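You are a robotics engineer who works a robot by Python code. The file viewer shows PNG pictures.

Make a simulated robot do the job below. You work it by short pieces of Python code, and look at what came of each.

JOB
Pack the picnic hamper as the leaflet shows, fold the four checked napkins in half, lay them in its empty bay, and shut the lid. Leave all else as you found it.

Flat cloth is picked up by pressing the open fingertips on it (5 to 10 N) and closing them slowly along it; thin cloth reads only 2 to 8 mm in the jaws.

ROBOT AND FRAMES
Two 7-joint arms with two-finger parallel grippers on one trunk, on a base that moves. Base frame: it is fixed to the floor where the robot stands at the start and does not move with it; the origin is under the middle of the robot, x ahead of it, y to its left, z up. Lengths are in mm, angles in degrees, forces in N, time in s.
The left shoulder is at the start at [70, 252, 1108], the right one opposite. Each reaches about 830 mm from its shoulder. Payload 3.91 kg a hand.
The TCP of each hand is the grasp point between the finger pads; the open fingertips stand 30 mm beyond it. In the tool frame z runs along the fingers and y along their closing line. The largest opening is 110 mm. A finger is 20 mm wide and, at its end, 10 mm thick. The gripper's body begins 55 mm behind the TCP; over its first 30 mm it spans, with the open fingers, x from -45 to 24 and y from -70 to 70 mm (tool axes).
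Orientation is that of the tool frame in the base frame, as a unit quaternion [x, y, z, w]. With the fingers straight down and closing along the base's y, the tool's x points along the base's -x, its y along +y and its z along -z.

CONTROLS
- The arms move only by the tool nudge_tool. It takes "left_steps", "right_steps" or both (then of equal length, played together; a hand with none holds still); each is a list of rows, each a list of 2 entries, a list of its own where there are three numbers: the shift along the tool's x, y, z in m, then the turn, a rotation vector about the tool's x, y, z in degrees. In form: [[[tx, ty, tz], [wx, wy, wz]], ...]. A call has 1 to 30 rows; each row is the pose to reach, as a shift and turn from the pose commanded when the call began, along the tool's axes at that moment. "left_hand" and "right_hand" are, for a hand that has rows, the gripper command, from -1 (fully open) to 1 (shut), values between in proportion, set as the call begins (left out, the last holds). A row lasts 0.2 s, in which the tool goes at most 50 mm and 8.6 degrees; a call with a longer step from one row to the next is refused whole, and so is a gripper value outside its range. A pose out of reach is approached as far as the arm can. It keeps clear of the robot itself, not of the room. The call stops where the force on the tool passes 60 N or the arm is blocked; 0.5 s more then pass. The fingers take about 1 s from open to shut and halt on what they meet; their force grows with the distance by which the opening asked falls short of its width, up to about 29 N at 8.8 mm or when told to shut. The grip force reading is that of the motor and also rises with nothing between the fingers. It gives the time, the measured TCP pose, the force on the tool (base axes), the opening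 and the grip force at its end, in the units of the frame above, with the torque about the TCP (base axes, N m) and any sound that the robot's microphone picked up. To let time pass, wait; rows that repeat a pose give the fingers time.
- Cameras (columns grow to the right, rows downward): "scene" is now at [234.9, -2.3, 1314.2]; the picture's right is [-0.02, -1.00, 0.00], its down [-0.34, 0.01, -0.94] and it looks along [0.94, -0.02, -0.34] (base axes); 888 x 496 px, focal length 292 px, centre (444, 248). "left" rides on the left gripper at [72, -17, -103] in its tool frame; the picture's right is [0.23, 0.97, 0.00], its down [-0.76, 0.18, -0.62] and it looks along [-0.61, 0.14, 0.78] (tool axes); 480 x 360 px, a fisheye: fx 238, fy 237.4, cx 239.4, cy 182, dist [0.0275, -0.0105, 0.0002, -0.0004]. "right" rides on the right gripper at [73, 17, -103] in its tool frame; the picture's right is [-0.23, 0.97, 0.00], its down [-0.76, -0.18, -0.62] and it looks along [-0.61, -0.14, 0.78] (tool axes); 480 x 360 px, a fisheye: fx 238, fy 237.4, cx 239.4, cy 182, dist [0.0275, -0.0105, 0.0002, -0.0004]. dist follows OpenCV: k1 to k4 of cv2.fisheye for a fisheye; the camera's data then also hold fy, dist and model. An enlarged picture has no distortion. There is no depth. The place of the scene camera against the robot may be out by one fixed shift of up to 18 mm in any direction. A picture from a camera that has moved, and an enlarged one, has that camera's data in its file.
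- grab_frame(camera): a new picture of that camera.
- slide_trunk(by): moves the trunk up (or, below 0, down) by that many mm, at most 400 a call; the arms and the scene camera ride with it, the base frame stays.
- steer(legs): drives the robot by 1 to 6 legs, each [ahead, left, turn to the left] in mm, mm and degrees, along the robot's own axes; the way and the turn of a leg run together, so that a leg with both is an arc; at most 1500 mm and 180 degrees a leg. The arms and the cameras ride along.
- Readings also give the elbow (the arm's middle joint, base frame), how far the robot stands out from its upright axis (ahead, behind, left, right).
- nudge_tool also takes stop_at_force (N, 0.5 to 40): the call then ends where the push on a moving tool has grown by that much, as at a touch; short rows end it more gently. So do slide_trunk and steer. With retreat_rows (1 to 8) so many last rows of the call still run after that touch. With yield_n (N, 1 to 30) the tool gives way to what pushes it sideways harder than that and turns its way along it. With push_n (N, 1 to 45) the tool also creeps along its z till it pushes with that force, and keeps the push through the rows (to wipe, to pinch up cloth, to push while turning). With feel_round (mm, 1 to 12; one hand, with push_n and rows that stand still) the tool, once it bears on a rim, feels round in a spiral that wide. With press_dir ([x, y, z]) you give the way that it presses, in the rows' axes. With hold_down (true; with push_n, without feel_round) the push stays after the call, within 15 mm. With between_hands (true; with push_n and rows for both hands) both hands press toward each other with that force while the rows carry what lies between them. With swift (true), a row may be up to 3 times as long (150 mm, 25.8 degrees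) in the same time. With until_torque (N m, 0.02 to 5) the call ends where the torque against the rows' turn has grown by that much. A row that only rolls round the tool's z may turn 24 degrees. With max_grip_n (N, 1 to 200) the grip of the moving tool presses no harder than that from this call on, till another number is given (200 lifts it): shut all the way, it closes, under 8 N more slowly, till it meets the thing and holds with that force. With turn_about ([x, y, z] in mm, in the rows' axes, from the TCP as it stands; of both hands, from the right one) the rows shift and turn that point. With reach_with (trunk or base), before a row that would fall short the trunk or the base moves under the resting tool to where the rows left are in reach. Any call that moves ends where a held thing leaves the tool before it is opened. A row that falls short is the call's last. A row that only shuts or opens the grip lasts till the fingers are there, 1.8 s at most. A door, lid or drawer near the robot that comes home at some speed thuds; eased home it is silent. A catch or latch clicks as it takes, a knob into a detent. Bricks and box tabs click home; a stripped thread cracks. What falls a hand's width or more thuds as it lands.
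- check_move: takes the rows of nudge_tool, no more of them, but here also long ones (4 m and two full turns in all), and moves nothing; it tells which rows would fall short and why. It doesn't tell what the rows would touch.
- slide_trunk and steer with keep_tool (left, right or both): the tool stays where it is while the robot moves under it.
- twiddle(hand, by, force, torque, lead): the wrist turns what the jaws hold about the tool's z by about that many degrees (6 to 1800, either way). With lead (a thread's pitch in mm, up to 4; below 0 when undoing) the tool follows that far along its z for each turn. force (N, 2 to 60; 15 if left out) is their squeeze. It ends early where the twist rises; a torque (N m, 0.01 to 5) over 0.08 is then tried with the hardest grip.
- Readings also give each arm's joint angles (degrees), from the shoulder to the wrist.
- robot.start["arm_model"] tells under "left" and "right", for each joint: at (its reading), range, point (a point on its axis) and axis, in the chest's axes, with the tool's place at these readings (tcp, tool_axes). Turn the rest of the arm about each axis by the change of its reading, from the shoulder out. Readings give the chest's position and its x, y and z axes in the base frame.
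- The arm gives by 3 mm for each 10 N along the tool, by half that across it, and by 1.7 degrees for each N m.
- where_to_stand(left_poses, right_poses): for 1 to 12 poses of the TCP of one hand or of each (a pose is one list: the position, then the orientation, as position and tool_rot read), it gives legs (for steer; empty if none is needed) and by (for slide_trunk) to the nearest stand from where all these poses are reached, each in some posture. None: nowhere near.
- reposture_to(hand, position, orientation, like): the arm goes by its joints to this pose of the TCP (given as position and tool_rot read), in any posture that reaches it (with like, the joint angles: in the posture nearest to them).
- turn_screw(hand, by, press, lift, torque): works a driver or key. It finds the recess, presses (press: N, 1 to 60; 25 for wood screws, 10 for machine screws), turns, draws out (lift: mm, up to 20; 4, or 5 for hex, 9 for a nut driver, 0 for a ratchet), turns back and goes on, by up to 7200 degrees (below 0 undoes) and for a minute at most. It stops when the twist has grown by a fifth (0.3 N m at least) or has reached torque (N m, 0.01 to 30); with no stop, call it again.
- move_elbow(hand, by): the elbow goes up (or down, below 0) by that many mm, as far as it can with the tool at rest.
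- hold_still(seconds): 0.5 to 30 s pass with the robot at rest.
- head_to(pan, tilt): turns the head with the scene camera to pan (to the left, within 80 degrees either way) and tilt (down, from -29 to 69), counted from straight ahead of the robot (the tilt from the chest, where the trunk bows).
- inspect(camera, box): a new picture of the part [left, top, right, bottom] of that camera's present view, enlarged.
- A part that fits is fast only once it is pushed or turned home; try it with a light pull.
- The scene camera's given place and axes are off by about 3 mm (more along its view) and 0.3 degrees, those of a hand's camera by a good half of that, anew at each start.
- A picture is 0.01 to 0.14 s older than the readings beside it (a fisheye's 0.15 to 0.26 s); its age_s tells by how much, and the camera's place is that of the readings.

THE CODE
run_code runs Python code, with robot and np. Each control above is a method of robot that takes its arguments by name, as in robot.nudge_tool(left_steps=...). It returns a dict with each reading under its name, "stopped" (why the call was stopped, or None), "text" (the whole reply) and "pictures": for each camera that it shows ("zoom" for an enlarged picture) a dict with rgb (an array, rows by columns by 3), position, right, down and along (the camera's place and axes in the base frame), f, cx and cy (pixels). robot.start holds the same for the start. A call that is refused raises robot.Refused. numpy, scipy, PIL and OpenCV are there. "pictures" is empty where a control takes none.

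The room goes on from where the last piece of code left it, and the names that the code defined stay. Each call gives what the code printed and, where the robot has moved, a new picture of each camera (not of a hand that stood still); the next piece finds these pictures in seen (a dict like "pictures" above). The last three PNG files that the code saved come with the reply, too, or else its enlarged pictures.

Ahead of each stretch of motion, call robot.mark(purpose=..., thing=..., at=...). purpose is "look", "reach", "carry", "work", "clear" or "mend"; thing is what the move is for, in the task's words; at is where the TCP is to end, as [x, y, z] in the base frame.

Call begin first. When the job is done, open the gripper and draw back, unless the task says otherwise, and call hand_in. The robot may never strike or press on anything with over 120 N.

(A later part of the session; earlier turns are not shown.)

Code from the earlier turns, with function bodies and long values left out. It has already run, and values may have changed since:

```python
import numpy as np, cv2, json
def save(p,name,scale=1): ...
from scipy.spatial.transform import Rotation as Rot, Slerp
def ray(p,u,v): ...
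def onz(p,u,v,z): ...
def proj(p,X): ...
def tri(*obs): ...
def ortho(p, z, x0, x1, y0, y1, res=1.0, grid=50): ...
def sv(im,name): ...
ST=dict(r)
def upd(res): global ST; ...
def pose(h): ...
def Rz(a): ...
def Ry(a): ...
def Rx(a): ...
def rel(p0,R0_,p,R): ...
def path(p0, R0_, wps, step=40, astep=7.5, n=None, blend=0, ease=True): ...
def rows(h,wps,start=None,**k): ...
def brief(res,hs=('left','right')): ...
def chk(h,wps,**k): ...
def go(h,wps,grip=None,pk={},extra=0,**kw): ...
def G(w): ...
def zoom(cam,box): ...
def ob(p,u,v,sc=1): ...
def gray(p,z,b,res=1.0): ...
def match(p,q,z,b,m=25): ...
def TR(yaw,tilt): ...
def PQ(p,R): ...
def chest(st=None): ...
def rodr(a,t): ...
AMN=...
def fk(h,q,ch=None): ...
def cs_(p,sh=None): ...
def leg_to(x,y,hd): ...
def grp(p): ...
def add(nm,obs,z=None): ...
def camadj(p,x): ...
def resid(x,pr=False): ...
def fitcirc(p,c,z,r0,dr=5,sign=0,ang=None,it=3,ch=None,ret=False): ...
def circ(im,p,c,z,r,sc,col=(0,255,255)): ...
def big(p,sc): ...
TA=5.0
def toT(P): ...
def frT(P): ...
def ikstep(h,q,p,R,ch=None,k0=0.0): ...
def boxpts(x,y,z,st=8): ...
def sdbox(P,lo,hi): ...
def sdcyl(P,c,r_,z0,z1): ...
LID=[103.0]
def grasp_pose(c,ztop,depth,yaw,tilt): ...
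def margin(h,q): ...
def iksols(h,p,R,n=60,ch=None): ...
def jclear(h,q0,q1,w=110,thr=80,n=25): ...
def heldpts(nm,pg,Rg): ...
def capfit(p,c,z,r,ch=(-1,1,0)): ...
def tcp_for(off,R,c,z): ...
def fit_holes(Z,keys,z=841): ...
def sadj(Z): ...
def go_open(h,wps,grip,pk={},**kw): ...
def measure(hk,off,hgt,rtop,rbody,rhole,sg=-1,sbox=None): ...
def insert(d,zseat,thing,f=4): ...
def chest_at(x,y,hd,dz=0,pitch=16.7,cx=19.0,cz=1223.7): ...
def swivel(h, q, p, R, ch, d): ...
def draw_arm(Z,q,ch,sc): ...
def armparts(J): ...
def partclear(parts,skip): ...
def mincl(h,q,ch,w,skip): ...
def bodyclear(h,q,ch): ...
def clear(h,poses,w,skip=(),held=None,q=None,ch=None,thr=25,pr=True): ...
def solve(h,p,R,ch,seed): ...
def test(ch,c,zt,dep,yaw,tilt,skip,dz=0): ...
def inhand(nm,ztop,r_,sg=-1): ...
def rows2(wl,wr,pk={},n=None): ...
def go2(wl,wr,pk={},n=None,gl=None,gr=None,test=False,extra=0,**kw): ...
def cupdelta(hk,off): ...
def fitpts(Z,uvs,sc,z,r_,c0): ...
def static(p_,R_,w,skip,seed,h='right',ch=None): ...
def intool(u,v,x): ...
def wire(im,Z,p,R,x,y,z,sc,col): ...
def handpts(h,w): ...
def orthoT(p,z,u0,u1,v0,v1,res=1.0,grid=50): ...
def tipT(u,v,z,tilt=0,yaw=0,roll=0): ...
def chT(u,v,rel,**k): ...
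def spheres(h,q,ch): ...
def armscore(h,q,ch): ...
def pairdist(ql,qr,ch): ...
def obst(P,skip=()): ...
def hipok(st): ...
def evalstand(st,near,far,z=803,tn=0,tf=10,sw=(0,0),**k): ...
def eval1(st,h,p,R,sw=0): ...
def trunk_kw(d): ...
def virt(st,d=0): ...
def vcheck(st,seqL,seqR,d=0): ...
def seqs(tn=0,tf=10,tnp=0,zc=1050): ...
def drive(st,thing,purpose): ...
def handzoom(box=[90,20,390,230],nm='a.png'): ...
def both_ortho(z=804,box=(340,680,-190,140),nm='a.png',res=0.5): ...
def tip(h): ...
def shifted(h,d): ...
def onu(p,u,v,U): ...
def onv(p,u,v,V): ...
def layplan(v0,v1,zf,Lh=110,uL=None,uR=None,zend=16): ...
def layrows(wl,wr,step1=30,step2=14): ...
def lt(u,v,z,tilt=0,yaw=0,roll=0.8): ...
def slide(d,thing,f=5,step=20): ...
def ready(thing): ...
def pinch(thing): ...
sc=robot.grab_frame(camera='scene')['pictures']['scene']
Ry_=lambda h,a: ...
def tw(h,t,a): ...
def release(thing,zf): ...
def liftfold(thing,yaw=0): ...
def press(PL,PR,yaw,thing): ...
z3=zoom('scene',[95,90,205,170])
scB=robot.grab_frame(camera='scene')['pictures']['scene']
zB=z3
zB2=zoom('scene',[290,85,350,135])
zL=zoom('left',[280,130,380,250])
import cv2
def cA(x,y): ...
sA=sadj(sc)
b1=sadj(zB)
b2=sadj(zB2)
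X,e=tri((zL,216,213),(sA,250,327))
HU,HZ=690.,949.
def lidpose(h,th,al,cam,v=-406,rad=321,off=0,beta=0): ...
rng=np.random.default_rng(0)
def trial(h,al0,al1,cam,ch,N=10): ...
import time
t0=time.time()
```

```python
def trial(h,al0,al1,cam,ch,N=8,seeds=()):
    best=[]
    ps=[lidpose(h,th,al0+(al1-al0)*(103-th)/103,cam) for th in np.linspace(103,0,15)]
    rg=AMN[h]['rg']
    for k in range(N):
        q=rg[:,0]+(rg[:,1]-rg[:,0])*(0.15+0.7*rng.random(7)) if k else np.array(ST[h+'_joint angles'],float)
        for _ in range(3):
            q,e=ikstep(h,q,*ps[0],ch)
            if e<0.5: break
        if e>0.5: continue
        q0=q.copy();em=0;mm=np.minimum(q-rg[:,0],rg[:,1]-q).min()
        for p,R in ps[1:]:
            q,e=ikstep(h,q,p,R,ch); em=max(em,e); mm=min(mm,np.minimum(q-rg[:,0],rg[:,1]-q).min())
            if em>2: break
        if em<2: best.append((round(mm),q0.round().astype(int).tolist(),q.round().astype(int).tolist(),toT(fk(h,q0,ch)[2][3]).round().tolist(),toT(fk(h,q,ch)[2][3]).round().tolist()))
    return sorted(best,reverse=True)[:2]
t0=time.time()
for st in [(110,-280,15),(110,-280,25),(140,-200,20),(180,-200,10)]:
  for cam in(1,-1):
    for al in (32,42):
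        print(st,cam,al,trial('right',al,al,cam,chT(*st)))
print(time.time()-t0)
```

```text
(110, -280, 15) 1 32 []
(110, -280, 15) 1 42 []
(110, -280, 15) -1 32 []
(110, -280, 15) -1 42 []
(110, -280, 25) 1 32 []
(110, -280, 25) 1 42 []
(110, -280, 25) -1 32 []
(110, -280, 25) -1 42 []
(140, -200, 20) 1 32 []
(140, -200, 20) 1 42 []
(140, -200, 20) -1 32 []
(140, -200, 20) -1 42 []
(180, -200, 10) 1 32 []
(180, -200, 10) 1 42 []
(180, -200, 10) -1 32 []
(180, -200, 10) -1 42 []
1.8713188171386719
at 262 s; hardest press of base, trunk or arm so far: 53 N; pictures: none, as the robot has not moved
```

```python
def anysol(h,p,R,ch,N=12):
    rg=AMN[h]['rg'];out=[];eb=1e9
    for k in range(N):
        q=rg[:,0]+(rg[:,1]-rg[:,0])*(0.15+0.7*rng.random(7))
        for _ in range(3):
            q,e=ikstep(h,q,p,R,ch)
            if e<0.5: break
        eb=min(eb,e)
        if e<0.5: out.append((round(np.minimum(q-rg[:,0],rg[:,1]-q).min()),q.round().astype(int).tolist()))
    return sorted(out,reverse=True)[:3] if out else round(eb)
for cam in(1,-1):
  for th in (103,80,50,20,0):
    print(cam,th,anysol('right',*lidpose('right',th,35,cam),chT(110,-280,25)))
q=np.array([0,0,0,2,0,0,0.]);J=fk('right',q,chest())[2];print(np.linalg.norm(J[5]-J[1]))
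q=np.array([0,0,0,20,0,0,0.]);J=fk('right',q,chest())[2];print(np.linalg.norm(J[5]-J[1]))
q=np.array([0,0,0,144,0,0,0.]);J=fk('right',q,chest())[2];print(np.linalg.norm(J[5]-J[1]))
```

```text
1 103 [(23, [-23, 124, 35, 65, -8, 81, -65])]
1 80 [(33, [86, 87, -36, 111, -51, 71, -40]), (33, [34, 112, -4, 111, -24, 55, -63]), (31, [139, 88, -92, 111, -49, 69, -42])]
1 50 262
1 20 475
1 0 [(6, [-56, 68, -20, 138, 53, 52, 47]), (5, [-61, 17, 11, 138, -27, 36, 127])]
-1 103 [(30, [139, 63, -110, 65, -28, 85, 127]), (4, [91, 48, -16, 65, 103, -111, -33])]
-1 80 [(31, [75, 86, -25, 111, -53, 72, 141]), (29, [64, 82, -11, 111, -56, 76, 143]), (29, [60, 71, 1, 111, 116, -86, -31])]
-1 50 291
-1 20 217
-1 0 223
640.8550841363425
640.6282847036974
256.0556841551146
at 262 s; hardest press of base, trunk or arm so far: 53 N; pictures: none, as the robot has not moved
```

```python
def dists(h,al,st,dz=0):
    ch=chT(*st,dz=dz); S=fk(h,np.array(ST[h+'_joint angles'],float),ch)[2][1]
    d=[np.linalg.norm(p-R.apply([0,0,188])-S) for p,R in [lidpose(h,th,al,1) for th in np.linspace(103,0,12)]]
    return min(d),max(d)
t0=time.time(); out=[]
for h in('left','right'):
  for u in (30,70,110,150,190):
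    for v in (-100,-160,-220,-280,-340):
      for r_ in (-45,-30,-15,0,15,30):
        for al in (28,36):
            a,b=dists(h,al,(u,v,r_))
            if a>275 and b<625: out.append((h,u,v,r_,al,round(a),round(b)))
for o in out: print(o)
print(time.time()-t0)
```

```text
('left', 70, -100, -45, 28, 276, 592)
('left', 70, -100, -45, 36, 287, 611)
('left', 110, -100, -45, 36, 281, 578)
('left', 110, -100, -30, 28, 324, 620)
('left', 110, -160, -30, 36, 276, 611)
('left', 150, -100, -45, 36, 282, 545)
('left', 150, -100, -30, 28, 316, 587)
('left', 150, -100, -30, 36, 330, 607)
('left', 150, -160, -15, 28, 302, 622)
('left', 190, -100, -45, 36, 287, 514)
('left', 190, -100, -30, 28, 313, 556)
('left', 190, -100, -30, 36, 329, 576)
('left', 190, -100, -15, 28, 353, 620)
('left', 190, -160, -15, 28, 294, 588)
('left', 190, -160, -15, 36, 306, 608)
('right', 110, -100, 30, 28, 311, 614)
('right', 110, -100, 30, 36, 290, 617)
('right', 150, -100, 15, 28, 281, 612)
('right', 150, -100, 30, 28, 303, 580)
('right', 150, -100, 30, 36, 284, 584)
('right', 190, -100, 30, 28, 300, 548)
('right', 190, -100, 30, 36, 284, 551)
0.9177350997924805
at 262 s; hardest press of base, trunk or arm so far: 53 N; pictures: none, as the robot has not moved
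```

```python
def follow(h,q,ps,ch):
    rg=AMN[h]['rg'];em=0;mm=(99,0)
    pp,RR=fk(h,q,ch)[:2];RR=Rot.from_matrix(RR)
    for p,R in path(pp,RR,ps,step=20,astep=5,ease=False):
        q,e=ikstep(h,q,p,R,ch); em=max(em,e); mg=np.minimum(q-rg[:,0],rg[:,1]-q)
        if mg.min()<mm[0]: mm=(round(mg.min()),int(mg.argmin())+1)
    return q,round(em,1),mm
def keep(h,q,p,R,s1,s2):
    rg=AMN[h]['rg'];em=0;mm=(99,0)
    for t in np.linspace(0,1,12)[1:]:
        q,e=ikstep(h,q,p,R,chT(*(np.array(s1)*(1-t)+np.array(s2)*t))); em=max(em,e); mg=np.minimum(q-rg[:,0],rg[:,1]-q)
        if mg.min()<mm[0]: mm=(round(mg.min()),int(mg.argmin())+1)
    return q,round(em,1),mm
def el(h,q,ch): return toT(fk(h,q,ch)[2][3]).round().astype(int).tolist()
def qi(q): return q.round().astype(int).tolist()
S1=(190,-290,-8);S2=(10,-260,-2)
for cam,al in ((1,32),(1,40),(-1,40)):
    sols=anysol('left',*lidpose('left',103,al,cam),chT(*S1),N=30); print(cam,al,sols)
    if not isinstance(sols,list): continue
    q=np.array(ST['left_joint angles'],float)
    qd,e,m=follow('left',q,[lidpose('left',103,al,cam)],chT(*S1)); print(' direct',qi(qd),e,m,el('left',qd,chT(*S1)))
    for q in ([qd] if e<1 else [])+[np.array(s[1],float) for s in sols[:2]]:
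        q1,e1,m1=follow('left',q,[lidpose('left',t,al,cam) for t in np.linspace(103,68,6)],chT(*S1))
        q2,e2,m2=keep('left',q1,*lidpose('left',68,al,cam),S1,S2)
        q3,e3,m3=follow('left',q2,[lidpose('left',t,al,cam) for t in np.linspace(68,0,10)],chT(*S2))
        print('   ',qi(q),'|',qi(q1),e1,m1,el('left',q1,chT(*S1)),'|',qi(q2),e2,m2,'|',qi(q3),e3,m3,el('left',q3,chT(*S2)))
```

```text
1 32 [(44, [124, 21, -93, 64, -32, 61, -39]), (44, [122, 21, -88, 64, -36, 62, -37]), (43, [120, 20, -84, 64, -40, 63, -35])]
 direct [101, 12, -45, 64, -77, 81, -24] 0.0 (14, 6) [597, -45, 1208]
    [101, 12, -45, 64, -77, 81, -24] | [97, 25, -51, 126, -107, 70, 4] 0.0 (18, 4) [587, 29, 1181] | [99, 9, -53, 79, -95, 64, -36] 0.0 (21, 4) | [17, 10, -51, 115, -164, 17, -99] 0.1 (0, 5) [77, 27, 886]
    [124, 21, -93, 64, -32, 61, -39] | [168, 25, -128, 126, -72, 1, 2] 0.1 (2, 1) [445, 50, 1481] | [125, 16, -94, 79, -55, 36, -46] 0.1 (9, 1) | [106, -7, -147, 115, -39, -85, -131] 0.1 (0, 3) [383, -78, 1191]
    [122, 21, -88, 64, -36, 62, -37] | [160, 30, -119, 126, -89, 10, 17] 0.2 (10, 1) [474, 70, 1450] | [124, 16, -92, 79, -57, 37, -45] 0.1 (14, 1) | [106, -7, -147, 115, -39, -85, -131] 0.2 (0, 3) [383, -79, 1191]
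1 40 [(38, [120, 15, -80, 56, -48, 74, -33]), (35, [113, 13, -64, 56, -63, 80, -28]), (34, [113, 13, -63, 56, -63, 81, -28])]
 direct [106, 8, -47, 56, -79, 89, -25] 0.0 (13, 6) [596, -65, 1237]
    [106, 8, -47, 56, -79, 89, -25] | [102, 22, -53, 124, -105, 78, 7] 0.0 (20, 4) [592, 11, 1210] | [104, 7, -55, 77, -98, 69, -32] 0.0 (24, 4) | [85, 19, -87, 127, -159, 60, -17] 195.9 (5, 5) [361, 62, 1099]
    [120, 15, -80, 56, -48, 74, -33] | [139, 32, -93, 124, -90, 41, 13] 0.0 (20, 4) [533, 71, 1376] | [124, 14, -87, 77, -70, 47, -35] 0.0 (24, 4) | [1, -4, -40, 116, -152, 21, -130] 91.1 (1, 5) [-12, -51, 894]
    [113, 13, -64, 56, -63, 80, -28] | [119, 30, -71, 124, -98, 60, 11] 0.0 (20, 4) [573, 54, 1292] | [114, 12, -72, 77, -84, 57, -32] 0.0 (24, 4) | [-1, -6, -38, 116, -148, 22, -136] 78.2 (3, 2) [-21, -62, 897]
-1 40 [(36, [133, 14, -107, 56, -20, 67, 136]), (35, [114, 13, -66, 56, 119, -80, -28]), (32, [136, 13, -115, 56, -12, 66, 132])]
 direct [103, 19, -51, 90, -87, 77, -168] 115.4 (4, 7) [594, -5, 1214]
    [133, 14, -107, 56, -20, 67, 136] | [167, 24, -125, 121, -45, 13, 157] 16.7 (3, 1) [448, 43, 1481] | [137, 12, -108, 77, -43, 35, 133] 0.0 (1, 1) | [105, -11, -145, 116, -30, -93, 47] 0.2 (0, 2) [376, -102, 1183]
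    [114, 13, -66, 56, 119, -80, -28] | [121, 31, -74, 124, 83, -58, 11] 0.0 (20, 4) [570, 57, 1301] | [115, 12, -73, 77, 97, -56, -32] 0.0 (24, 4) | [76, 14, -116, 116, -48, -66, 15] 0.0 (13, 4) [335, 37, 1039]
at 262 s; hardest press of base, trunk or arm so far: 53 N; pictures: none, as the robot has not moved
```

```python
def eq(ps,st):
    # pose at stand st -> same pose relative to the robot at its present stand
    x,y,h0=ST['robot x, y, heading']; c=frT([st[0],st[1],0]); Q=Rz(h0-(st[2]+TA))
    return Q.apply(ps[0]-c)+[x,y,0],Q*ps[1]
def cm(wl,wr):
    n=max(len(wl),len(wr)); wl=wl+[wl[-1]]*(n-len(wl)); wr=wr+[wr[-1]]*(n-len(wr))
    try: c=robot.check_move(left_steps=[rel(*pose('left'),*w) for w in wl],right_steps=[rel(*pose('right'),*w) for w in wr]); return c['text']
    except robot.Refused as e: return 'refused '+str(e)
print(toT(scB['position']))
def mixs(a,b,t): return tuple(np.array(a,float)*(1-t)+np.array(b,float)*t)
# right hand flat grip, two stands
for cam,al in ((1,32),(1,45),(-1,42)):
  for S1,S2,ths in (((200,-290,8),(-50,-280,0),68),((170,-280,15),(-30,-230,-5),70)):
    sols=anysol('right',*lidpose('right',103,al,cam),chT(*S1),N=30); print(cam,al,S1,S2)
    if not isinstance(sols,list): continue
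    q=np.array(ST['right_joint angles'],float)
    qd,e,m=follow('right',q,[lidpose('right',103,al,cam)],chT(*S1)); print(' direct',qi(qd),e,m,el('right',qd,chT(*S1)))
    for q in ([qd] if e<1 else [])+[np.array(s[1],float) for s in sols[:2]]:
        q1,e1,m1=follow('right',q,[lidpose('right',t,al,cam) for t in np.linspace(103,ths,6)],chT(*S1))
        q2,e2,m2=keep('right',q1,*lidpose('right',ths,al,cam),S1,S2)
        q3,e3,m3=follow('right',q2,[lidpose('right',t,al,cam) for t in np.linspace(ths,0,10)],chT(*S2))
        print('   ',qi(q),'|',qi(q1),e1,m1,el('right',q1,chT(*S1)),'|',qi(q2),e2,m2,'|',qi(q3),e3,m3,el('right',q3,chT(*S2)))
```

```text
[ 234.6948017  -356.81278011 1394.3       ]
1 32 (200, -290, 8) (-50, -280, 0)
 direct [122, 50, -86, 76, -33, 77, -45] 0.0 (28, 4) [532, -736, 1281]
    [122, 50, -86, 76, -33, 77, -45] | [129, 82, -82, 137, -54, 48, -39] 0.0 (7, 4) [386, -847, 1250] | [117, 40, -83, 70, -43, 63, -76] 0.0 (12, 4) | [47, 64, -73, 118, -132, -20, -89] 0.1 (13, 4) [82, -818, 1073]
    [131, 50, -102, 76, -23, 74, -52] | [147, 82, -101, 137, -51, 46, -41] 0.0 (7, 4) [379, -848, 1262] | [125, 40, -97, 70, -31, 59, -82] 0.0 (12, 4) | [76, 64, -107, 118, -110, -32, -105] 0.1 (13, 4) [131, -818, 1121]
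    [123, 50, -88, 76, -32, 77, -46] | [131, 82, -85, 137, -53, 48, -39] 0.0 (7, 4) [385, -847, 1252] | [118, 40, -84, 70, -42, 62, -77] 0.0 (12, 4) | [87, 62, -121, 118, -105, -38, -108] 0.2 (13, 4) [153, -812, 1141]
1 32 (170, -280, 15) (-30, -230, -5)
 direct [123, 58, -87, 75, -33, 80, -46] 0.0 (27, 4) [526, -722, 1276]
    [123, 58, -87, 75, -33, 80, -46] | [130, 90, -83, 132, -51, 54, -41] 0.0 (12, 4) [385, -828, 1234] | [118, 35, -84, 61, -38, 70, -81] 0.0 (16, 4) | [7, 36, -11, 115, -64, 40, -171] 0.2 (1, 7) [-46, -672, 943]
    [136, 57, -108, 75, -23, 77, -53] | [153, 90, -105, 132, -51, 54, -41] 0.0 (12, 4) [385, -828, 1235] | [126, 35, -101, 61, -24, 67, -88] 0.0 (16, 4) | [7, 36, -11, 115, -64, 40, -172] 0.1 (0, 7) [-45, -675, 945]
    [111, 57, -67, 75, -43, 85, -40] | [109, 90, -61, 132, -51, 54, -41] 0.0 (12, 4) [385, -827, 1234] | [110, 33, -67, 61, -52, 76, -76] 0.0 (16, 4) | [8, 37, -12, 115, -63, 39, -172] 0.1 (0, 7) [-44, -677, 947]
1 45 (200, -290, 8) (-50, -280, 0)
 direct [127, 44, -90, 69, -39, 87, -43] 0.0 (28, 6) [544, -706, 1311]
    [127, 44, -90, 69, -39, 87, -43] | [140, 75, -86, 136, -62, 59, -24] 0.0 (8, 4) [410, -832, 1282] | [124, 38, -88, 72, -54, 65, -65] 0.0 (12, 4) | [9, 47, -31, 124, -164, -1, -73] 0.1 (0, 5) [-16, -765, 979]
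    [132, 43, -98, 69, -33, 85, -46] | [149, 75, -96, 136, -60, 57, -26] 0.0 (8, 4) [402, -833, 1293] | [128, 38, -95, 72, -48, 62, -68] 0.0 (12, 4) | [9, 47, -31, 124, -162, -1, -74] 0.2 (0, 5) [-16, -765, 979]
    [121, 43, -78, 70, -46, 91, -39] | [127, 74, -72, 136, -64, 62, -22] 0.0 (8, 4) [422, -829, 1267] | [117, 37, -77, 72, -62, 69, -62] 0.0 (12, 4) | [9, 47, -31, 124, -162, -1, -74] 0.1 (0, 5) [-16, -765, 979]
1 45 (170, -280, 15) (-30, -230, -5)
 direct [129, 52, -91, 69, -40, 90, -44] 0.0 (25, 6) [540, -693, 1304]
    [129, 52, -91, 69, -40, 90, -44] | [140, 83, -86, 132, -60, 65, -27] 0.0 (12, 4) [413, -814, 1260] | [124, 34, -88, 64, -49, 71, -72] 0.0 (16, 4) | [13, 55, -35, 123, -164, -8, -67] 0.1 (0, 5) [-24, -748, 1013]
    [113, 50, -63, 69, -55, 98, -36] | [111, 81, -54, 132, -62, 69, -25] 0.0 (12, 4) [427, -808, 1241] | [112, 31, -63, 64, -68, 81, -66] 0.0 (16, 4) | [13, 55, -35, 123, -163, -8, -67] 0.2 (1, 5) [-24, -748, 1013]
    [-39, 130, 68, 69, -29, 85, -50] | [-17, 98, 70, 132, -58, 63, -29] 0.0 (12, 4) [404, -816, 1273] | [-49, 147, 78, 64, -37, 67, -78] 0.0 (0, 2) | [-66, 101, 62, 134, -150, 1, -43] 156.5 (0, 1) [48, -813, 1215]
-1 42 (200, -290, 8) (-50, -280, 0)
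 direct [93, 41, -33, 101, -73, 92, -172] 134.9 (0, 7) [561, -700, 1182]
    [136, 44, -106, 71, -27, 81, 131] | [157, 76, -106, 136, -57, 52, 150] 0.0 (8, 4) [391, -838, 1294] | [131, 38, -101, 72, -39, 59, 107] 0.0 (12, 4) | [113, 65, -116, 133, -159, 16, 171] 194.6 (1, 7) [152, -823, 1224]
    [130, 45, -95, 71, -34, 84, 135] | [144, 77, -92, 136, -59, 55, 152] 0.0 (8, 4) [400, -837, 1280] | [125, 38, -92, 72, -47, 62, 111] 0.0 (12, 4) | [13, 51, -35, 123, -163, -4, 110] 0.2 (0, 5) [-1, -779, 993]
-1 42 (170, -280, 15) (-30, -230, -5)
 direct [88, 45, -22, 100, -74, 99, -171] 137.1 (1, 7) [563, -670, 1167]
    [137, 52, -107, 70, -30, 84, 131] | [156, 84, -104, 132, -57, 61, 149] 0.0 (12, 4) [401, -819, 1260] | [129, 34, -100, 63, -35, 67, 101] 0.0 (16, 4) | [18, 58, -40, 121, -164, -12, 116] 0.2 (0, 5) [-10, -758, 1026]
    [132, 53, -98, 70, 145, -86, -46] | [146, 84, -93, 132, 122, -62, -31] 0.0 (12, 4) [404, -818, 1256] | [125, 34, -93, 63, 139, -69, -76] 0.0 (16, 4) | [12, 53, -31, 121, -19, 12, -31] 0.2 (8, 4) [-29, -741, 1004]
at 262 s; hardest press of base, trunk or arm so far: 53 N; pictures: none, as the robot has not moved
```

```python
def pivpose(th,pitch,v=-406,rad=321,zt=20,back=0):
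    t=np.radians(th); r=np.array([-np.cos(t),0,np.sin(t)])
    R=tipT(0,0,0,90-pitch)[1]
    return frT(np.array([HU,v,HZ])+rad*r)-R.apply([0,0,zt+back]),R
for h in('left','right'):
  for prof in ([20,45,70,85,90],[30,55,75,85,90],[15,35,55,70,80],[25,50,65,75,80]):
    ths=np.linspace(103,0,12); ps=[pivpose(t,np.interp(-t,[-103,-80,-55,-30,0],prof)) for t in ths]
    q=np.array(ST[h+'_joint angles'],float)
    qd,e,m=follow(h,q,[pivpose(103,prof[0],back=100),ps[0]],chest()); s=f'{h} {prof} {qi(qd)} {e} {m} {el(h,qd,chest())}'
    q=qd
    for i in (3,6,9,11):
        q,e,m=follow(h,q,ps[i-2:i+1],chest()); s+=f'\n     {ths[i]:.0f}: {qi(q)} {e} {m} {el(h,q,chest())}'
    print(s)
    park={'left':[lt(560,-20,1000,6)],'right':[tipT(330,-620,1050,0)]}
    w=[pivpose(103,prof[0],back=100)]+ps
    print(cm(*( (w,park['right']) if h=='left' else (park['left'],w) )))
```

```text
left [20, 45, 70, 85, 90] [120, -8, -88, 66, -146, 80, -100] 0.0 (15, 2) [468, -115, 1296]
     75: [123, -8, -72, 79, -119, 106, -99] 0.0 (9, 6) [462, -115, 1318]
     47: [114, -10, -67, 92, -98, 115, -79] 0.0 (0, 6) [470, -125, 1270]
     19: [97, -10, -76, 105, -98, 108, -66] 0.0 (0, 6) [471, -126, 1174]
     0: [88, -8, -87, 105, -107, 100, -67] 0.0 (8, 6) [460, -114, 1116]
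right hand would fall short: row 1, 2, 3, 4, 5, 6, 7, 8, 9, 10, 11, 12, 13 (row 1: joint 4 at its end (1 is at the shoulder); short by 169.0 mm and 0.0 degrees; the last pose is in reach with the trunk moved by -150.0 mm; with reach_with the robot looks for a place from which the rows are in reach)
left [30, 55, 75, 85, 90] [121, -10, -83, 59, -137, 81, -108] 0.0 (13, 2) [462, -128, 1303]
     75: [123, -10, -69, 71, -112, 107, -103] 0.0 (8, 6) [458, -124, 1320]
     47: [113, -10, -66, 90, -95, 115, -80] 0.0 (0, 6) [471, -125, 1268]
     19: [98, -10, -76, 105, -98, 108, -66] 0.0 (0, 6) [471, -126, 1176]
     0: [88, -8, -87, 105, -107, 99, -67] 0.0 (8, 6) [461, -114, 1117]
left hand would fall short: row 9 (row 9: the arm would meet the other arm; short by 15.0 mm and 1.0 degrees; no clear posture reaches the last pose from here; it does with the base -200.0 mm ahead and 0.0 to the left; with reach_with the robot looks for a place from which the rows are in reach)
right hand would fall short: row 1, 2, 3, 4, 5, 6, 7, 8, 9, 10, 11, 12, 13 (row 1: joint 4 at its end (1 is at the shoulder); short by 169.0 mm and 0.0 degrees; the last pose is in reach with the trunk moved by -150.0 mm; with reach_with the robot looks for a place from which the rows are in reach)
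left [15, 35, 55, 70, 80] [120, -7, -90, 69, -151, 80, -96] 0.0 (13, 5) [470, -112, 1293]
     75: [122, -6, -76, 87, -127, 105, -94] 0.0 (10, 6) [465, -107, 1316]
     47: [117, -10, -72, 101, -107, 115, -74] 0.0 (0, 6) [467, -126, 1285]
     19: [101, -12, -81, 110, -106, 110, -60] 0.0 (0, 6) [469, -138, 1195]
     0: [91, -10, -92, 109, -113, 100, -61] 0.0 (7, 6) [462, -127, 1133]
left hand would fall short: row 8 (row 8: the arm would meet the other arm; short by 3.0 mm and 0.0 degrees; no clear posture reaches the last pose from here; it does with the base -212.0 mm ahead and -212.0 to the left; with reach_with the robot looks for a place from which the rows are in reach)
right hand would fall short: row 1, 2, 3, 4, 5, 6, 7, 8, 9, 10, 11, 12, 13 (row 1: joint 4 at its end (1 is at the shoulder); short by 169.0 mm and 0.0 degrees; the last pose is in reach with the trunk moved by -150.0 mm; with reach_with the robot looks for a place from which the rows are in reach)
left [25, 50, 65, 75, 80] [121, -9, -85, 63, -141, 80, -104] 0.0 (14, 2) [465, -121, 1300]
     75: [123, -8, -71, 77, -116, 107, -100] 0.0 (8, 6) [461, -118, 1319]
     47: [115, -10, -69, 96, -102, 115, -77] 0.0 (0, 6) [469, -125, 1276]
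     19: [100, -11, -80, 109, -104, 110, -62] 0.0 (0, 6) [470, -135, 1189]
     0: [91, -10, -92, 109, -113, 101, -61] 0.0 (7, 6) [462, -127, 1132]
right hand would fall short: row 1, 2, 3, 4, 5, 6, 7, 8, 9, 10, 11, 12, 13 (row 1: joint 4 at its end (1 is at the shoulder); short by 169.0 mm and 0.0 degrees; the last pose is in reach with the trunk moved by -150.0 mm; with reach_with the robot looks for a place from which the rows are in reach)
right [20, 45, 70, 85, 90] [135, 27, -107, 99, -137, 64, -93] 0.0 (22, 4) [407, -670, 1357]
     75: [145, 32, -99, 111, -94, 80, -103] 0.0 (25, 1) [364, -695, 1400]
     47: [143, 35, -96, 125, -72, 85, -94] 0.0 (19, 4) [362, -710, 1388]
     19: [132, 34, -104, 140, -79, 75, -79] 0.0 (4, 4) [396, -704, 1337]
     0: [119, 30, -116, 141, -98, 69, -72] 0.0 (2, 4) [426, -687, 1273]
every row is in reach
right [30, 55, 75, 85, 90] [134, 26, -103, 93, -122, 65, -105] 0.0 (25, 4) [410, -663, 1358]
     75: [142, 31, -95, 104, -87, 86, -109] 0.0 (28, 1) [377, -686, 1392]
     47: [140, 35, -93, 122, -70, 88, -96] 0.0 (22, 4) [371, -709, 1377]
     19: [129, 34, -102, 140, -80, 77, -79] 0.0 (4, 4) [399, -707, 1326]
     0: [117, 31, -114, 141, -99, 71, -73] 0.0 (2, 4) [426, -692, 1261]
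every row is in reach
right [15, 35, 55, 70, 80] [135, 27, -110, 101, -144, 64, -86] 0.0 (20, 5) [406, -671, 1356]
     75: [147, 34, -102, 119, -107, 77, -93] 0.0 (23, 1) [356, -702, 1404]
     47: [147, 36, -98, 135, -85, 82, -83] 0.0 (9, 4) [349, -712, 1403]
     19: [134, 29, -105, 143, -89, 77, -70] 24.6 (1, 4) [404, -680, 1352]
     0: [112, 29, -111, 143, -110, 80, -66] 27.8 (1, 4) [434, -680, 1235]
right hand would fall short: row 10, 11, 12, 13 (row 10: joint 4 at its end (1 is at the shoulder); short by 7.0 mm and 1.0 degrees; no clear posture reaches the last pose from here; it does with the base -71.0 mm ahead and 71.0 to the left; it does with the tool turned by [-15.0, -1.0, -3.0] degrees about the base axes; with reach_with the robot looks for a place from which the rows are in reach)
right [25, 50, 65, 75, 80] [134, 27, -105, 96, -129, 64, -99] 0.0 (24, 4) [408, -667, 1357]
     75: [144, 32, -97, 109, -92, 82, -105] 0.0 (26, 1) [369, -692, 1396]
     47: [143, 36, -95, 129, -78, 85, -89] 0.0 (15, 4) [360, -713, 1388]
     19: [132, 31, -103, 143, -88, 77, -72] 14.4 (1, 4) [403, -690, 1342]
     0: [113, 28, -112, 143, -110, 79, -65] 21.4 (1, 4) [435, -679, 1243]
right hand would fall short: row 11, 12, 13 (row 11: joint 4 at its end (1 is at the shoulder); short by 27.0 mm and 1.0 degrees; no clear posture reaches the last pose from here; it does with the base -71.0 mm ahead and 71.0 to the left; it does with the tool turned by [-15.0, -1.0, -3.0] degrees about the base axes; with reach_with the robot looks for a place from which the rows are in reach)
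at 262 s; hardest press of base, trunk or arm so far: 53 N; pictures: scene
```

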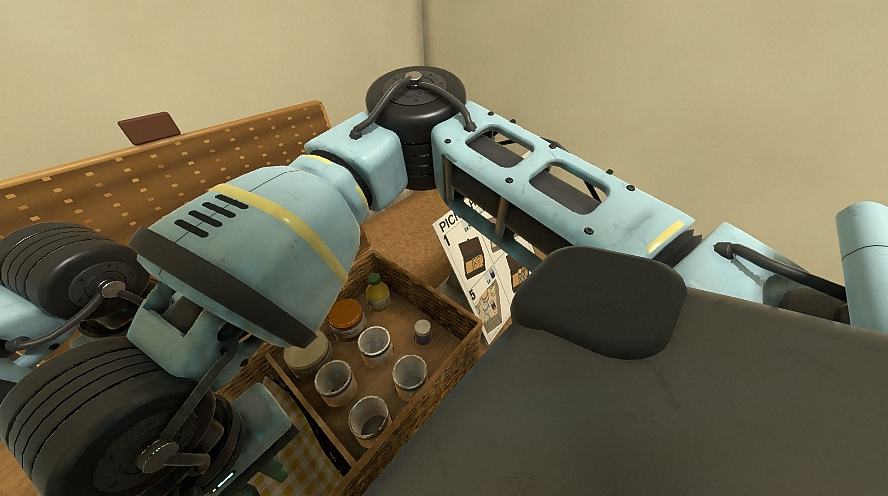

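```python
from scipy.optimize import brentq
def simpiv(prof,eps0=0,eps1=0,load=0.1,rad=324,zt=20,r0=306,r1=335,tk=7,fric=0.0,corner=False):
    # 2D: coordinates in the lid frame (a radial, b along opening direction). pad: x in +-10, z<30
    aa,bb=np.meshgrid(np.linspace(r0,r1,59),np.linspace(-tk/2,tk/2,8)); P=np.c_[aa.ravel(),bb.ravel()]
    ths=np.linspace(103,0,207); b=0.; log=[]
    ps=lambda t: np.radians(np.interp(-t,[-103,-80,-55,-30,0],prof))
    # hand direction d=(cos p,-sin p) in (u,z); radial r=(-cos t,sin t); opening n=(sin t,cos t)
    def ang(t): p=ps(t);T=np.radians(t); d=np.array([np.cos(p),-np.sin(p)]); return np.arctan2(d@[np.sin(T),np.cos(T)],-(d@[-np.cos(T),np.sin(T)]))
    for t0_,t1_ in zip(ths[:-1],ths[1:]):
        A0=ang(t0_);d=np.array([-np.cos(A0),np.sin(A0)]); dpsi=-(ang(t1_)-A0)
        e=eps0+(eps1-eps0)*(103-t0_)/103; da=(eps1-eps0)/206
        c=np.array([rad+e,b]); Q=P-c; zz=Q@d+zt; xx=Q@np.array([-d[1],d[0]]); m=(abs(xx)<9)&(zz<29)
        if m.sum()<4: return 'LOST at %.0f'%t0_
        Qm=Q[m]
        need=load*np.cos(np.radians(t0_))-fric
        def f(db):
            vel=np.c_[da-dpsi*Qm[:,1],db+dpsi*Qm[:,0]]; return (vel[:,1]/(np.linalg.norm(vel,axis=1)+1e-9)).mean()-need
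        b+=brentq(f,-5,5)
        log.append((round(t0_),round(b,1),int(m.sum()/8/2)))
    return [log[i] for i in (50,100,150,205)]
prof=[32,55,75,88,96]
for load in (0.08,0.2):
    for e0,e1 in ((0,0),(4,4),(-4,-4),(0,7),(0,-5),(5,-5)):
        print(load,e0,e1,simpiv(prof,e0,e1,load))
```

```text
0.08 0 0 [(78, -0.2, 20), (53, -0.6, 21), (28, -0.3, 20), (0, 0.1, 18)]
0.08 4 4 [(78, 1.4, 17), (53, 2.3, 16), (28, 3.5, 16), (0, 4.7, 15)]
0.08 -4 -4 [(78, -0.9, 24), (53, -2.8, 25), (28, -4.0, 20), (0, -4.0, 18)]
0.08 0 7 [(78, 0.2, 19), (53, 0.6, 17), (28, 2.1, 16), (0, 3.9, 12)]
0.08 0 -5 [(78, -0.4, 22), (53, -1.5, 24), (28, -2.0, 20), (0, -1.8, 18)]
0.08 5 -5 [(78, 1.3, 18), (53, 1.3, 20), (28, 1.5, 20), (0, 2.2, 18)]
0.2 0 0 [(78, -0.2, 20), (53, -0.3, 21), (28, 0.7, 20), (0, 2.0, 18)]
0.2 4 4 [(78, 1.4, 17), (53, 2.7, 15), (28, 4.3, 16), (0, 6.1, 13)]
0.2 -4 -4 [(78, -0.9, 24), (53, -2.3, 25), (28, -2.5, 20), (0, -1.6, 18)]
0.2 0 7 [(78, 0.2, 19), (53, 1.0, 17), (28, 3.0, 16), (0, 5.6, 12)]
0.2 0 -5 [(78, -0.4, 22), (53, -1.1, 23), (28, -0.7, 20), (0, 0.5, 18)]
0.2 5 -5 [(78, 1.3, 18), (53, 1.6, 20), (28, 2.5, 19), (0, 4.0, 18)]
at 262 s; hardest press of base, trunk or arm so far: 53 N; pictures: none, as the robot has not moved
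```

```python
prof=[32,55,75,88,96]
wr=[tipT(500,-370,1130,18),pivpose(103,prof[0],rad=324,zt=19,back=65)]
wl=[lt(620,-150,1005,7),lt(560,0,1000,6)]
pr=path(*pose('right'),wr,blend=60,step=40); pl=path(*pose('left'),wl,blend=30,n=len(pr)); print(len(pr))
ds=[pairdist(clear('left',pl[:i+1],60,pr=False),clear('right',pr[:i+1],80,pr=False),chest()) for i in range(len(pl))]; print(np.round(ds))
ql=clear('left',pl,110,thr=60); qr=clear('right',pr,85,thr=60)
a=[rel(*pose('left'),*x) for x in pl]; b=[rel(*pose('right'),*x) for x in pr]
print(robot.check_move(left_steps=a,right_steps=b)['text'])
ths=np.linspace(103,0,14); ps=[pivpose(t,np.interp(-t,[-103,-80,-55,-30,0],prof),rad=324,zt=19) for t in ths]
print(cm([pl[3],pl[6],pl[-1]],[pr[3],pr[6],pr[-1]]+ps))
q=qr
for t,p in zip(ths,ps):
    LID[0]=t; q=clear('right',[p],48,q=q,thr=25); print('   ',round(t),round(pairdist(ql,q,chest())))
LID[0]=103.
```

```text
12
[ 35.  25.  47.  91. 119. 148. 178. 206. 235. 268. 305. 323.]
12 rows; ik err 0.1 margin 17 (6, 5) q [92, 61, -72, 118, -100, 95, -123] elbow [327.0, 269.0, 1180.0] {'fing/hL': (45, 0), 'body/lid': (47, 0), 'fing/lid': (51, 0), 'fing/hB': (57, 0)}
12 rows; ik err 0.2 margin 21 (4, 3) q [139, 29, -98, 100, -116, 73, -105] elbow [448.0, -642.0, 1378.0] {'fing/lid': (49, 11)}
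every row is in reach
every row is in reach
1 rows; ik err 0.0 margin 37 (1, 0) q [133, 26, -100, 90, -120, 67, -108] elbow [468.0, -622.0, 1355.0] {'fing/lid': (-4, 0)}
    103 325
1 rows; ik err 0.0 margin 34 (1, 0) q [136, 27, -98, 94, -109, 73, -111] elbow [457.0, -631.0, 1370.0] {'fing/lid': (-4, 0)}
    95 322
1 rows; ik err 0.0 margin 31 (1, 0) q [139, 29, -96, 98, -100, 80, -112] elbow [448.0, -639.0, 1380.0] {'fing/lid': (-4, 0)}
    87 319
1 rows; ik err 0.0 margin 30 (1, 0) q [140, 30, -94, 101, -91, 85, -111] elbow [442.0, -646.0, 1385.0] {'fing/lid': (-4, 0)}
    79 318
1 rows; ik err 0.0 margin 26 (6, 0) q [141, 31, -92, 106, -84, 89, -108] elbow [436.0, -654.0, 1387.0] {'fing/lid': (-4, 0)}
    71 317
1 rows; ik err 0.0 margin 24 (6, 0) q [141, 33, -91, 110, -78, 91, -104] elbow [434.0, -661.0, 1385.0] {'fing/lid': (-4, 0)}
    63 317
1 rows; ik err 0.0 margin 24 (6, 0) q [140, 34, -91, 115, -73, 91, -101] elbow [434.0, -667.0, 1379.0] {'fing/lid': (-4, 0)}
    55 314
1 rows; ik err 0.0 margin 23 (4, 0) q [138, 35, -91, 121, -70, 90, -96] elbow [435.0, -673.0, 1371.0] {'fing/lid': (-4, 0)}
    48 309
1 rows; ik err 0.0 margin 17 (4, 0) q [136, 36, -92, 127, -69, 88, -92] elbow [440.0, -677.0, 1360.0] {'fing/lid': (-4, 0)}
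    40 306
1 rows; ik err 0.0 margin 12 (4, 0) q [133, 36, -94, 132, -69, 85, -88] elbow [447.0, -677.0, 1345.0] {'fing/lid': (-4, 0)}
    32 308
1 rows; ik err 0.0 margin 8 (4, 0) q [129, 36, -97, 136, -73, 81, -84] elbow [456.0, -675.0, 1327.0] {'fing/lid': (-4, 0)}
    24 304
1 rows; ik err 0.0 margin 5 (4, 0) q [125, 35, -101, 139, -79, 78, -81] elbow [466.0, -670.0, 1304.0] {'fing/lid': (-4, 0)}
    16 304
1 rows; ik err 0.0 margin 5 (4, 0) q [120, 34, -106, 139, -86, 75, -79] elbow [476.0, -665.0, 1277.0] {'fing/lid': (-4, 0)}
    8 311
1 rows; ik err 0.0 margin 7 (4, 0) q [114, 32, -111, 137, -92, 73, -79] elbow [483.0, -660.0, 1247.0] {'fing/lid': (-4, 0), 'fing/hF': (4, 0)}
    0 316
at 262 s; hardest press of base, trunk or arm so far: 53 N; pictures: scene
```

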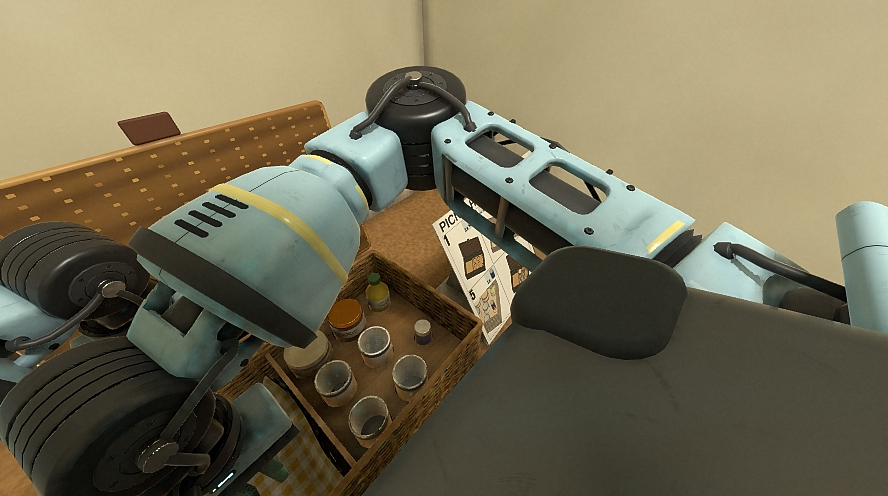

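```python
wr=[tipT(462,-365,1110,10),pivpose(103,prof[0],rad=324,zt=19,back=65)]
wl=[lt(620,-150,1005,7),lt(580,-10,1000,6)]
pr=path(*pose('right'),wr,blend=60,step=40); pl=path(*pose('left'),wl,blend=30,n=9); pl+=[pl[-1]]*(len(pr)-9); print(len(pr))
ds=[pairdist(clear('left',pl[:i+1],60,pr=False),clear('right',pr[:i+1],80,pr=False),chest()) for i in range(len(pl))]; print(np.round(ds))
ql=clear('left',pl,110,thr=60); qr=clear('right',pr,85,thr=60)
a=[rel(*pose('left'),*x) for x in pl]; b=[rel(*pose('right'),*x) for x in pr]
c=robot.check_move(left_steps=a,right_steps=b); print(c['text'])
if 'every row' in c['text'] and min(ds)>35:
    robot.mark(purpose="reach",thing="hamper lid, by its tab",at=[float(x) for x in pr[-1][0]])
    res=upd(robot.nudge_tool(left_steps=a,right_steps=b,left_hand=-1,right_hand=G(84),max_grip_n=200)); brief(res); print(tip('left'),tip('right'))
```

```text
12
[ 37.  35.  73. 122. 154. 188. 227. 264. 284. 293. 304. 310.]
12 rows; ik err 0.2 margin 17 (6, 3) q [93, 57, -73, 113, -100, 95, -124] elbow [345.0, 257.0, 1178.0] {'fing/hL': (45, 0), 'body/lid': (48, 0), 'fing/lid': (51, 0), 'fing/hB': (57, 0)}
12 rows; ik err 0.2 margin 20 (4, 3) q [138, 29, -97, 100, -116, 73, -105] elbow [449.0, -643.0, 1376.0] {'fing/lid': (49, 11)}
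every row is in reach
t=264.7 stopped=None
 left p=[575.8, 39.8, 1029.8] q=[-0.042, 0.998, 0.008, 0.05] F=[0.0, -0.5, -0.2] T=[0.06, 0.0, 0.0] open=110.0 gf=0.1
   j=[92.8, 57.0, -72.6, 113.2, -100.0, 95.4, -123.9] elbow=[345.0, 257.2, 1178.0]
 right p=[725.5, -343.3, 1309.5] q=[-0.039, 0.873, 0.021, 0.485] F=[1.5, 1.1, 3.1] T=[-0.08, 0.47, -0.13] open=84.1 gf=0.1
   j=[138.8, 29.0, -97.7, 99.9, -116.2, 73.0, -105.3] elbow=[447.9, -642.0, 1377.0] 
   left joints allow a turn about the tool's z of: [50.0, -300.0] | right joints allow a turn about the tool's z of: [310.0, -70.0] | hardest press of base, trunk or arm so far: 53 N
[580.09196134 -10.1922913  999.95378894] [ 718.28956765 -405.2085921  1293.64963835]
at 265 s; hardest press of base, trunk or arm so far: 53 N; pictures: scene, right, left
```

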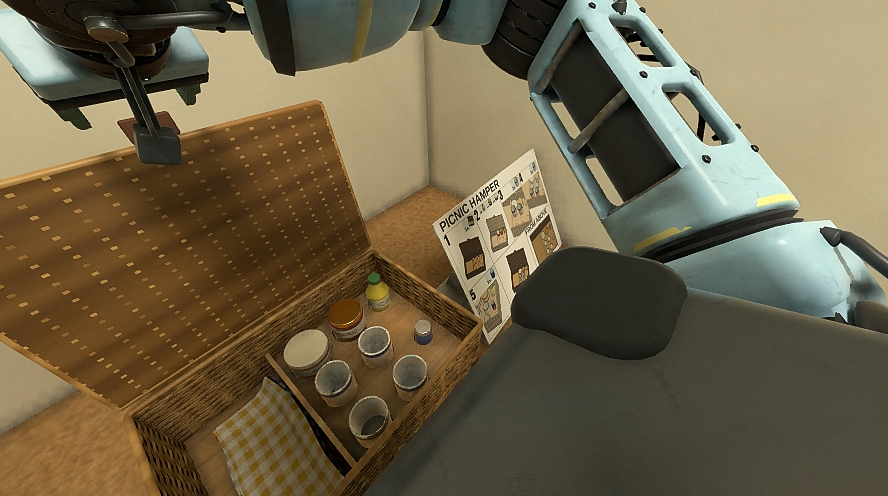

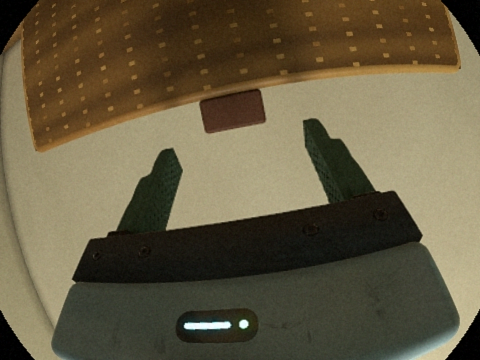

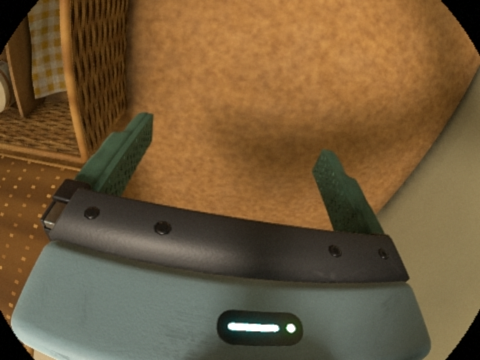

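```python
zh=zoom('scene',[190,235,500,496]); sv(zh['rgb'],'a.png')
zl=zoom('scene',[425,140,575,350]); sv(zl['rgb'],'b.png')
zt_=zoom('right',[185,65,285,150]); sv(zt_['rgb'],'c.png')
Rp=robot.grab_frame(camera='right')['pictures']['right']; scC=robot.grab_frame(camera='scene')['pictures']['scene']
```

```text
at 265 s; hardest press of base, trunk or arm so far: 53 N; pictures: a.png, b.png, c.png
```

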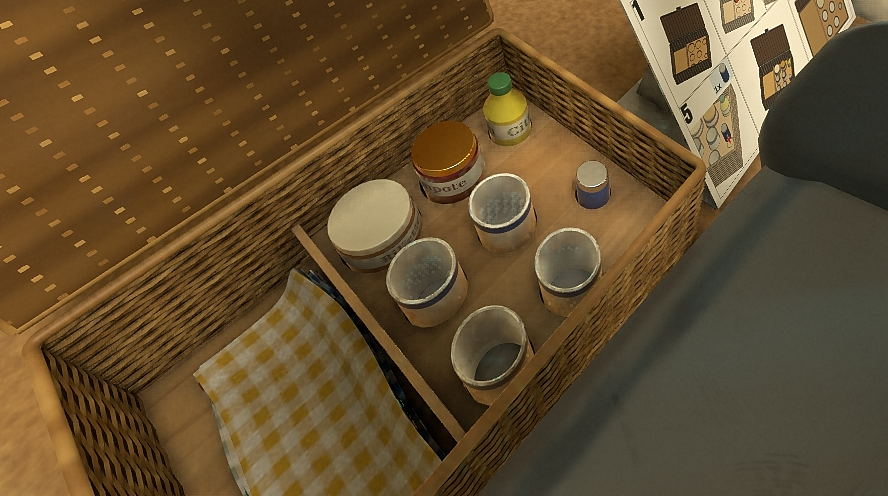

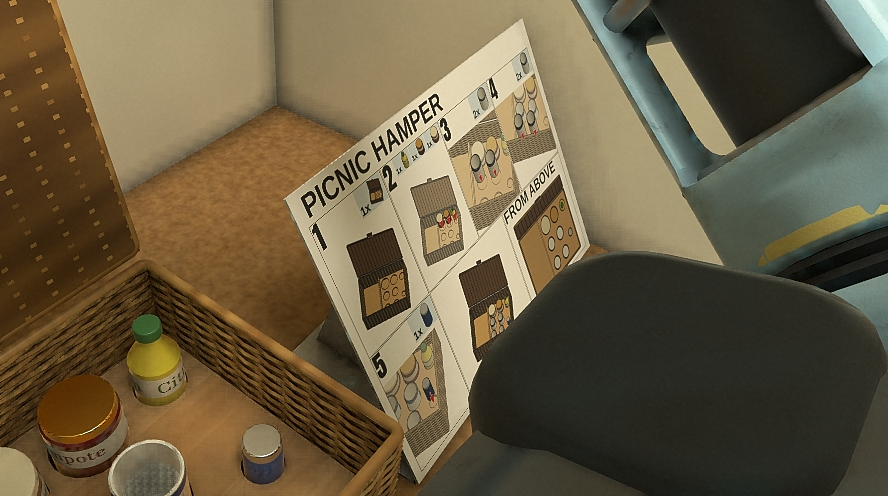

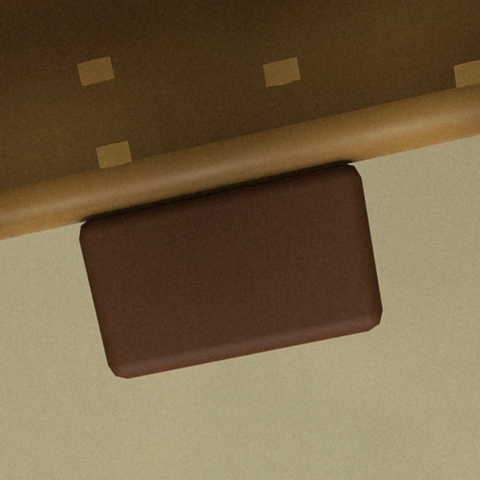

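```python
zc1=zoom('right',[15,125,65,170]); zc2=zoom('right',[432,42,478,88])
sv(np.hstack([zc1['rgb'],zc2['rgb']]),'a.png')
zs=zoom('scene',[95,375,165,440]); sv(zs['rgb'],'b.png')
for nm,a,b,c_ in [('tab TL',(694,84),(243,200),(383,324)),('tab TR',(815,60),(553,137),(112,380)),('tab BL',(724,160),(347,344),(356,163)),('tab BR',(837,133),(635,270),(81,226))]:
    X,e=tri((sA,*cA(*a)),(b1,*b),(zt_,*c_)); X2,e2=tri((b1,*b),(zt_,*c_)); print(nm,toT(X).round(1),e,toT(X2).round(1),e2,[np.round(onu(zt_,*c_,u),1).tolist() for u in (752,758)])
print(toT(zt_['position']))
```

```text
tab TL [ 758.6 -383.3 1275.8] [0.9, 2.6, 3.5] [ 739.9 -383.2 1279.5] [2.8, 2.8] [[752.0, -385.4, 1279.5], [758.0, -385.3, 1278.8]]
tab TR [ 752.6 -431.2 1276.5] [2.0, 2.4, 4.2] [ 707.8 -423.5 1284.8] [0.3, 0.3] [[752.0, -434.5, 1279.0], [758.0, -436.0, 1278.3]]
tab BL [ 758.1 -383.4 1248.3] [0.4, 2.5, 2.7] [ 794.  -383.7 1238.6] [2.3, 2.3] [[752.0, -385.1, 1252.2], [758.0, -384.9, 1250.6]]
tab BR [ 756.6 -432.5 1248.5] [1.2, 2.4, 3.5] [ 704.  -422.9 1263.3] [1.4, 1.4] [[752.0, -434.3, 1251.7], [758.0, -435.8, 1250.1]]
[ 566.33054558 -389.24013557 1302.3       ]
at 265 s; hardest press of base, trunk or arm so far: 53 N; pictures: a.png, b.png
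```

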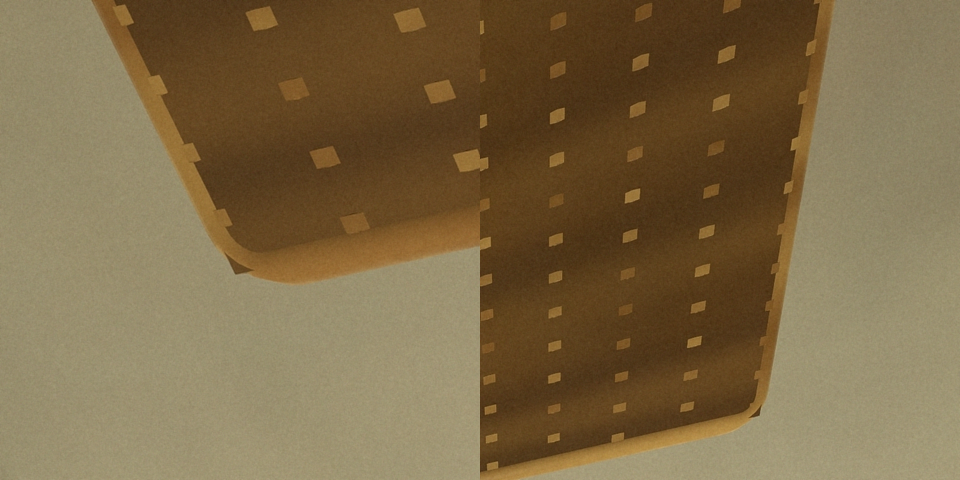

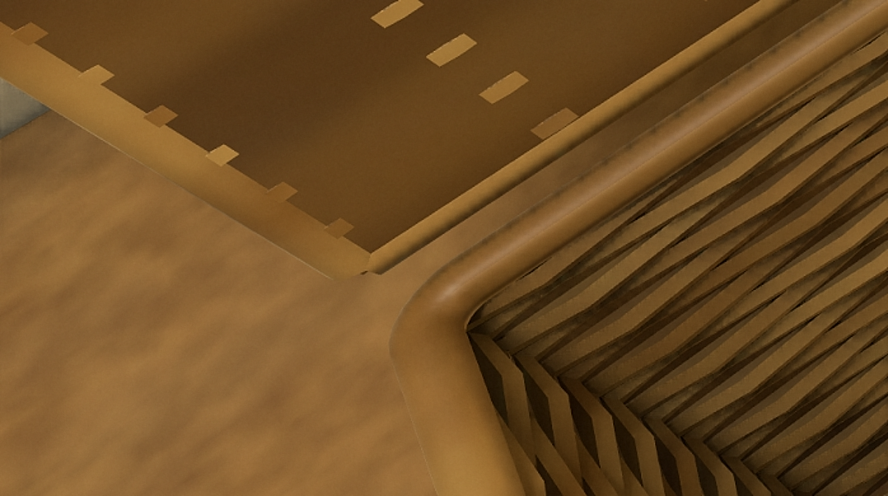

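```python
for u in (744,748,752,756):
    p1=np.array(onu(zc1,235,274,u));p2=np.array(onu(zc2,279,416,u)); print(u,p1.round(1),p2.round(1),round(p2[1]-p1[1],1),((p1+p2)/2).round(1))
X,e=tri((zc2,279,416),(sA,*cA(76,350))); print('TL',toT(X).round(1),e)
X,e=tri((zc1,235,274),(sA,*cA(1201,50)),(b2,456,167)); print('TR',toT(X).round(1),e)
zsa=sadj(zs)
X,e=tri((zsa,366,272),(zL,218,215),(sA,250,327)); print('BL',toT(X).round(1),e)
X,e=tri((zsa,366,272),(sA,250,327)); print('BL scene',toT(X).round(1),e)
X,e=tri((zsa,468,328),(zL,203,147)); print('inner corner under rim',toT(X).round(1),e)
z5=zoom('scene',[345,225,405,275]); z6=zoom('scene',[450,295,500,345]); sv(z5['rgb'],'a.png'); sv(z6['rgb'],'b.png')
z7=zoom('left',[50,130,120,190]); sv(z7['rgb'],'c.png')
```

```text
744 [ 744.  -636.3 1244.5] [ 744.  -186.5 1253.2] 449.8 [ 744.  -411.4 1248.9]
748 [ 748.  -641.9 1243.2] [ 748.  -181.9 1252.1] 460.0 [ 748.  -411.9 1247.7]
752 [ 752.  -647.4 1241.9] [ 752.  -177.3 1250.9] 470.1 [ 752.  -412.4 1246.4]
756 [ 756.  -653.  1240.6] [ 756.  -172.8 1249.8] 480.2 [ 756.  -412.9 1245.2]
TL [ 747.9 -180.7 1248.1] [3.8, 3.8]
TR [ 738.4 -625.4 1247.5] [1.9, 3.4, 1.6]
BL [ 685.8 -180.   954. ] [3.7, 2.5, 2.6]
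BL scene [ 701.3 -177.9  939.8] [0.9, 0.9]
inner corner under rim [ 666. -191.  948.] [0.3, 0.3]
at 265 s; hardest press of base, trunk or arm so far: 53 N; pictures: a.png, b.png, c.png
```

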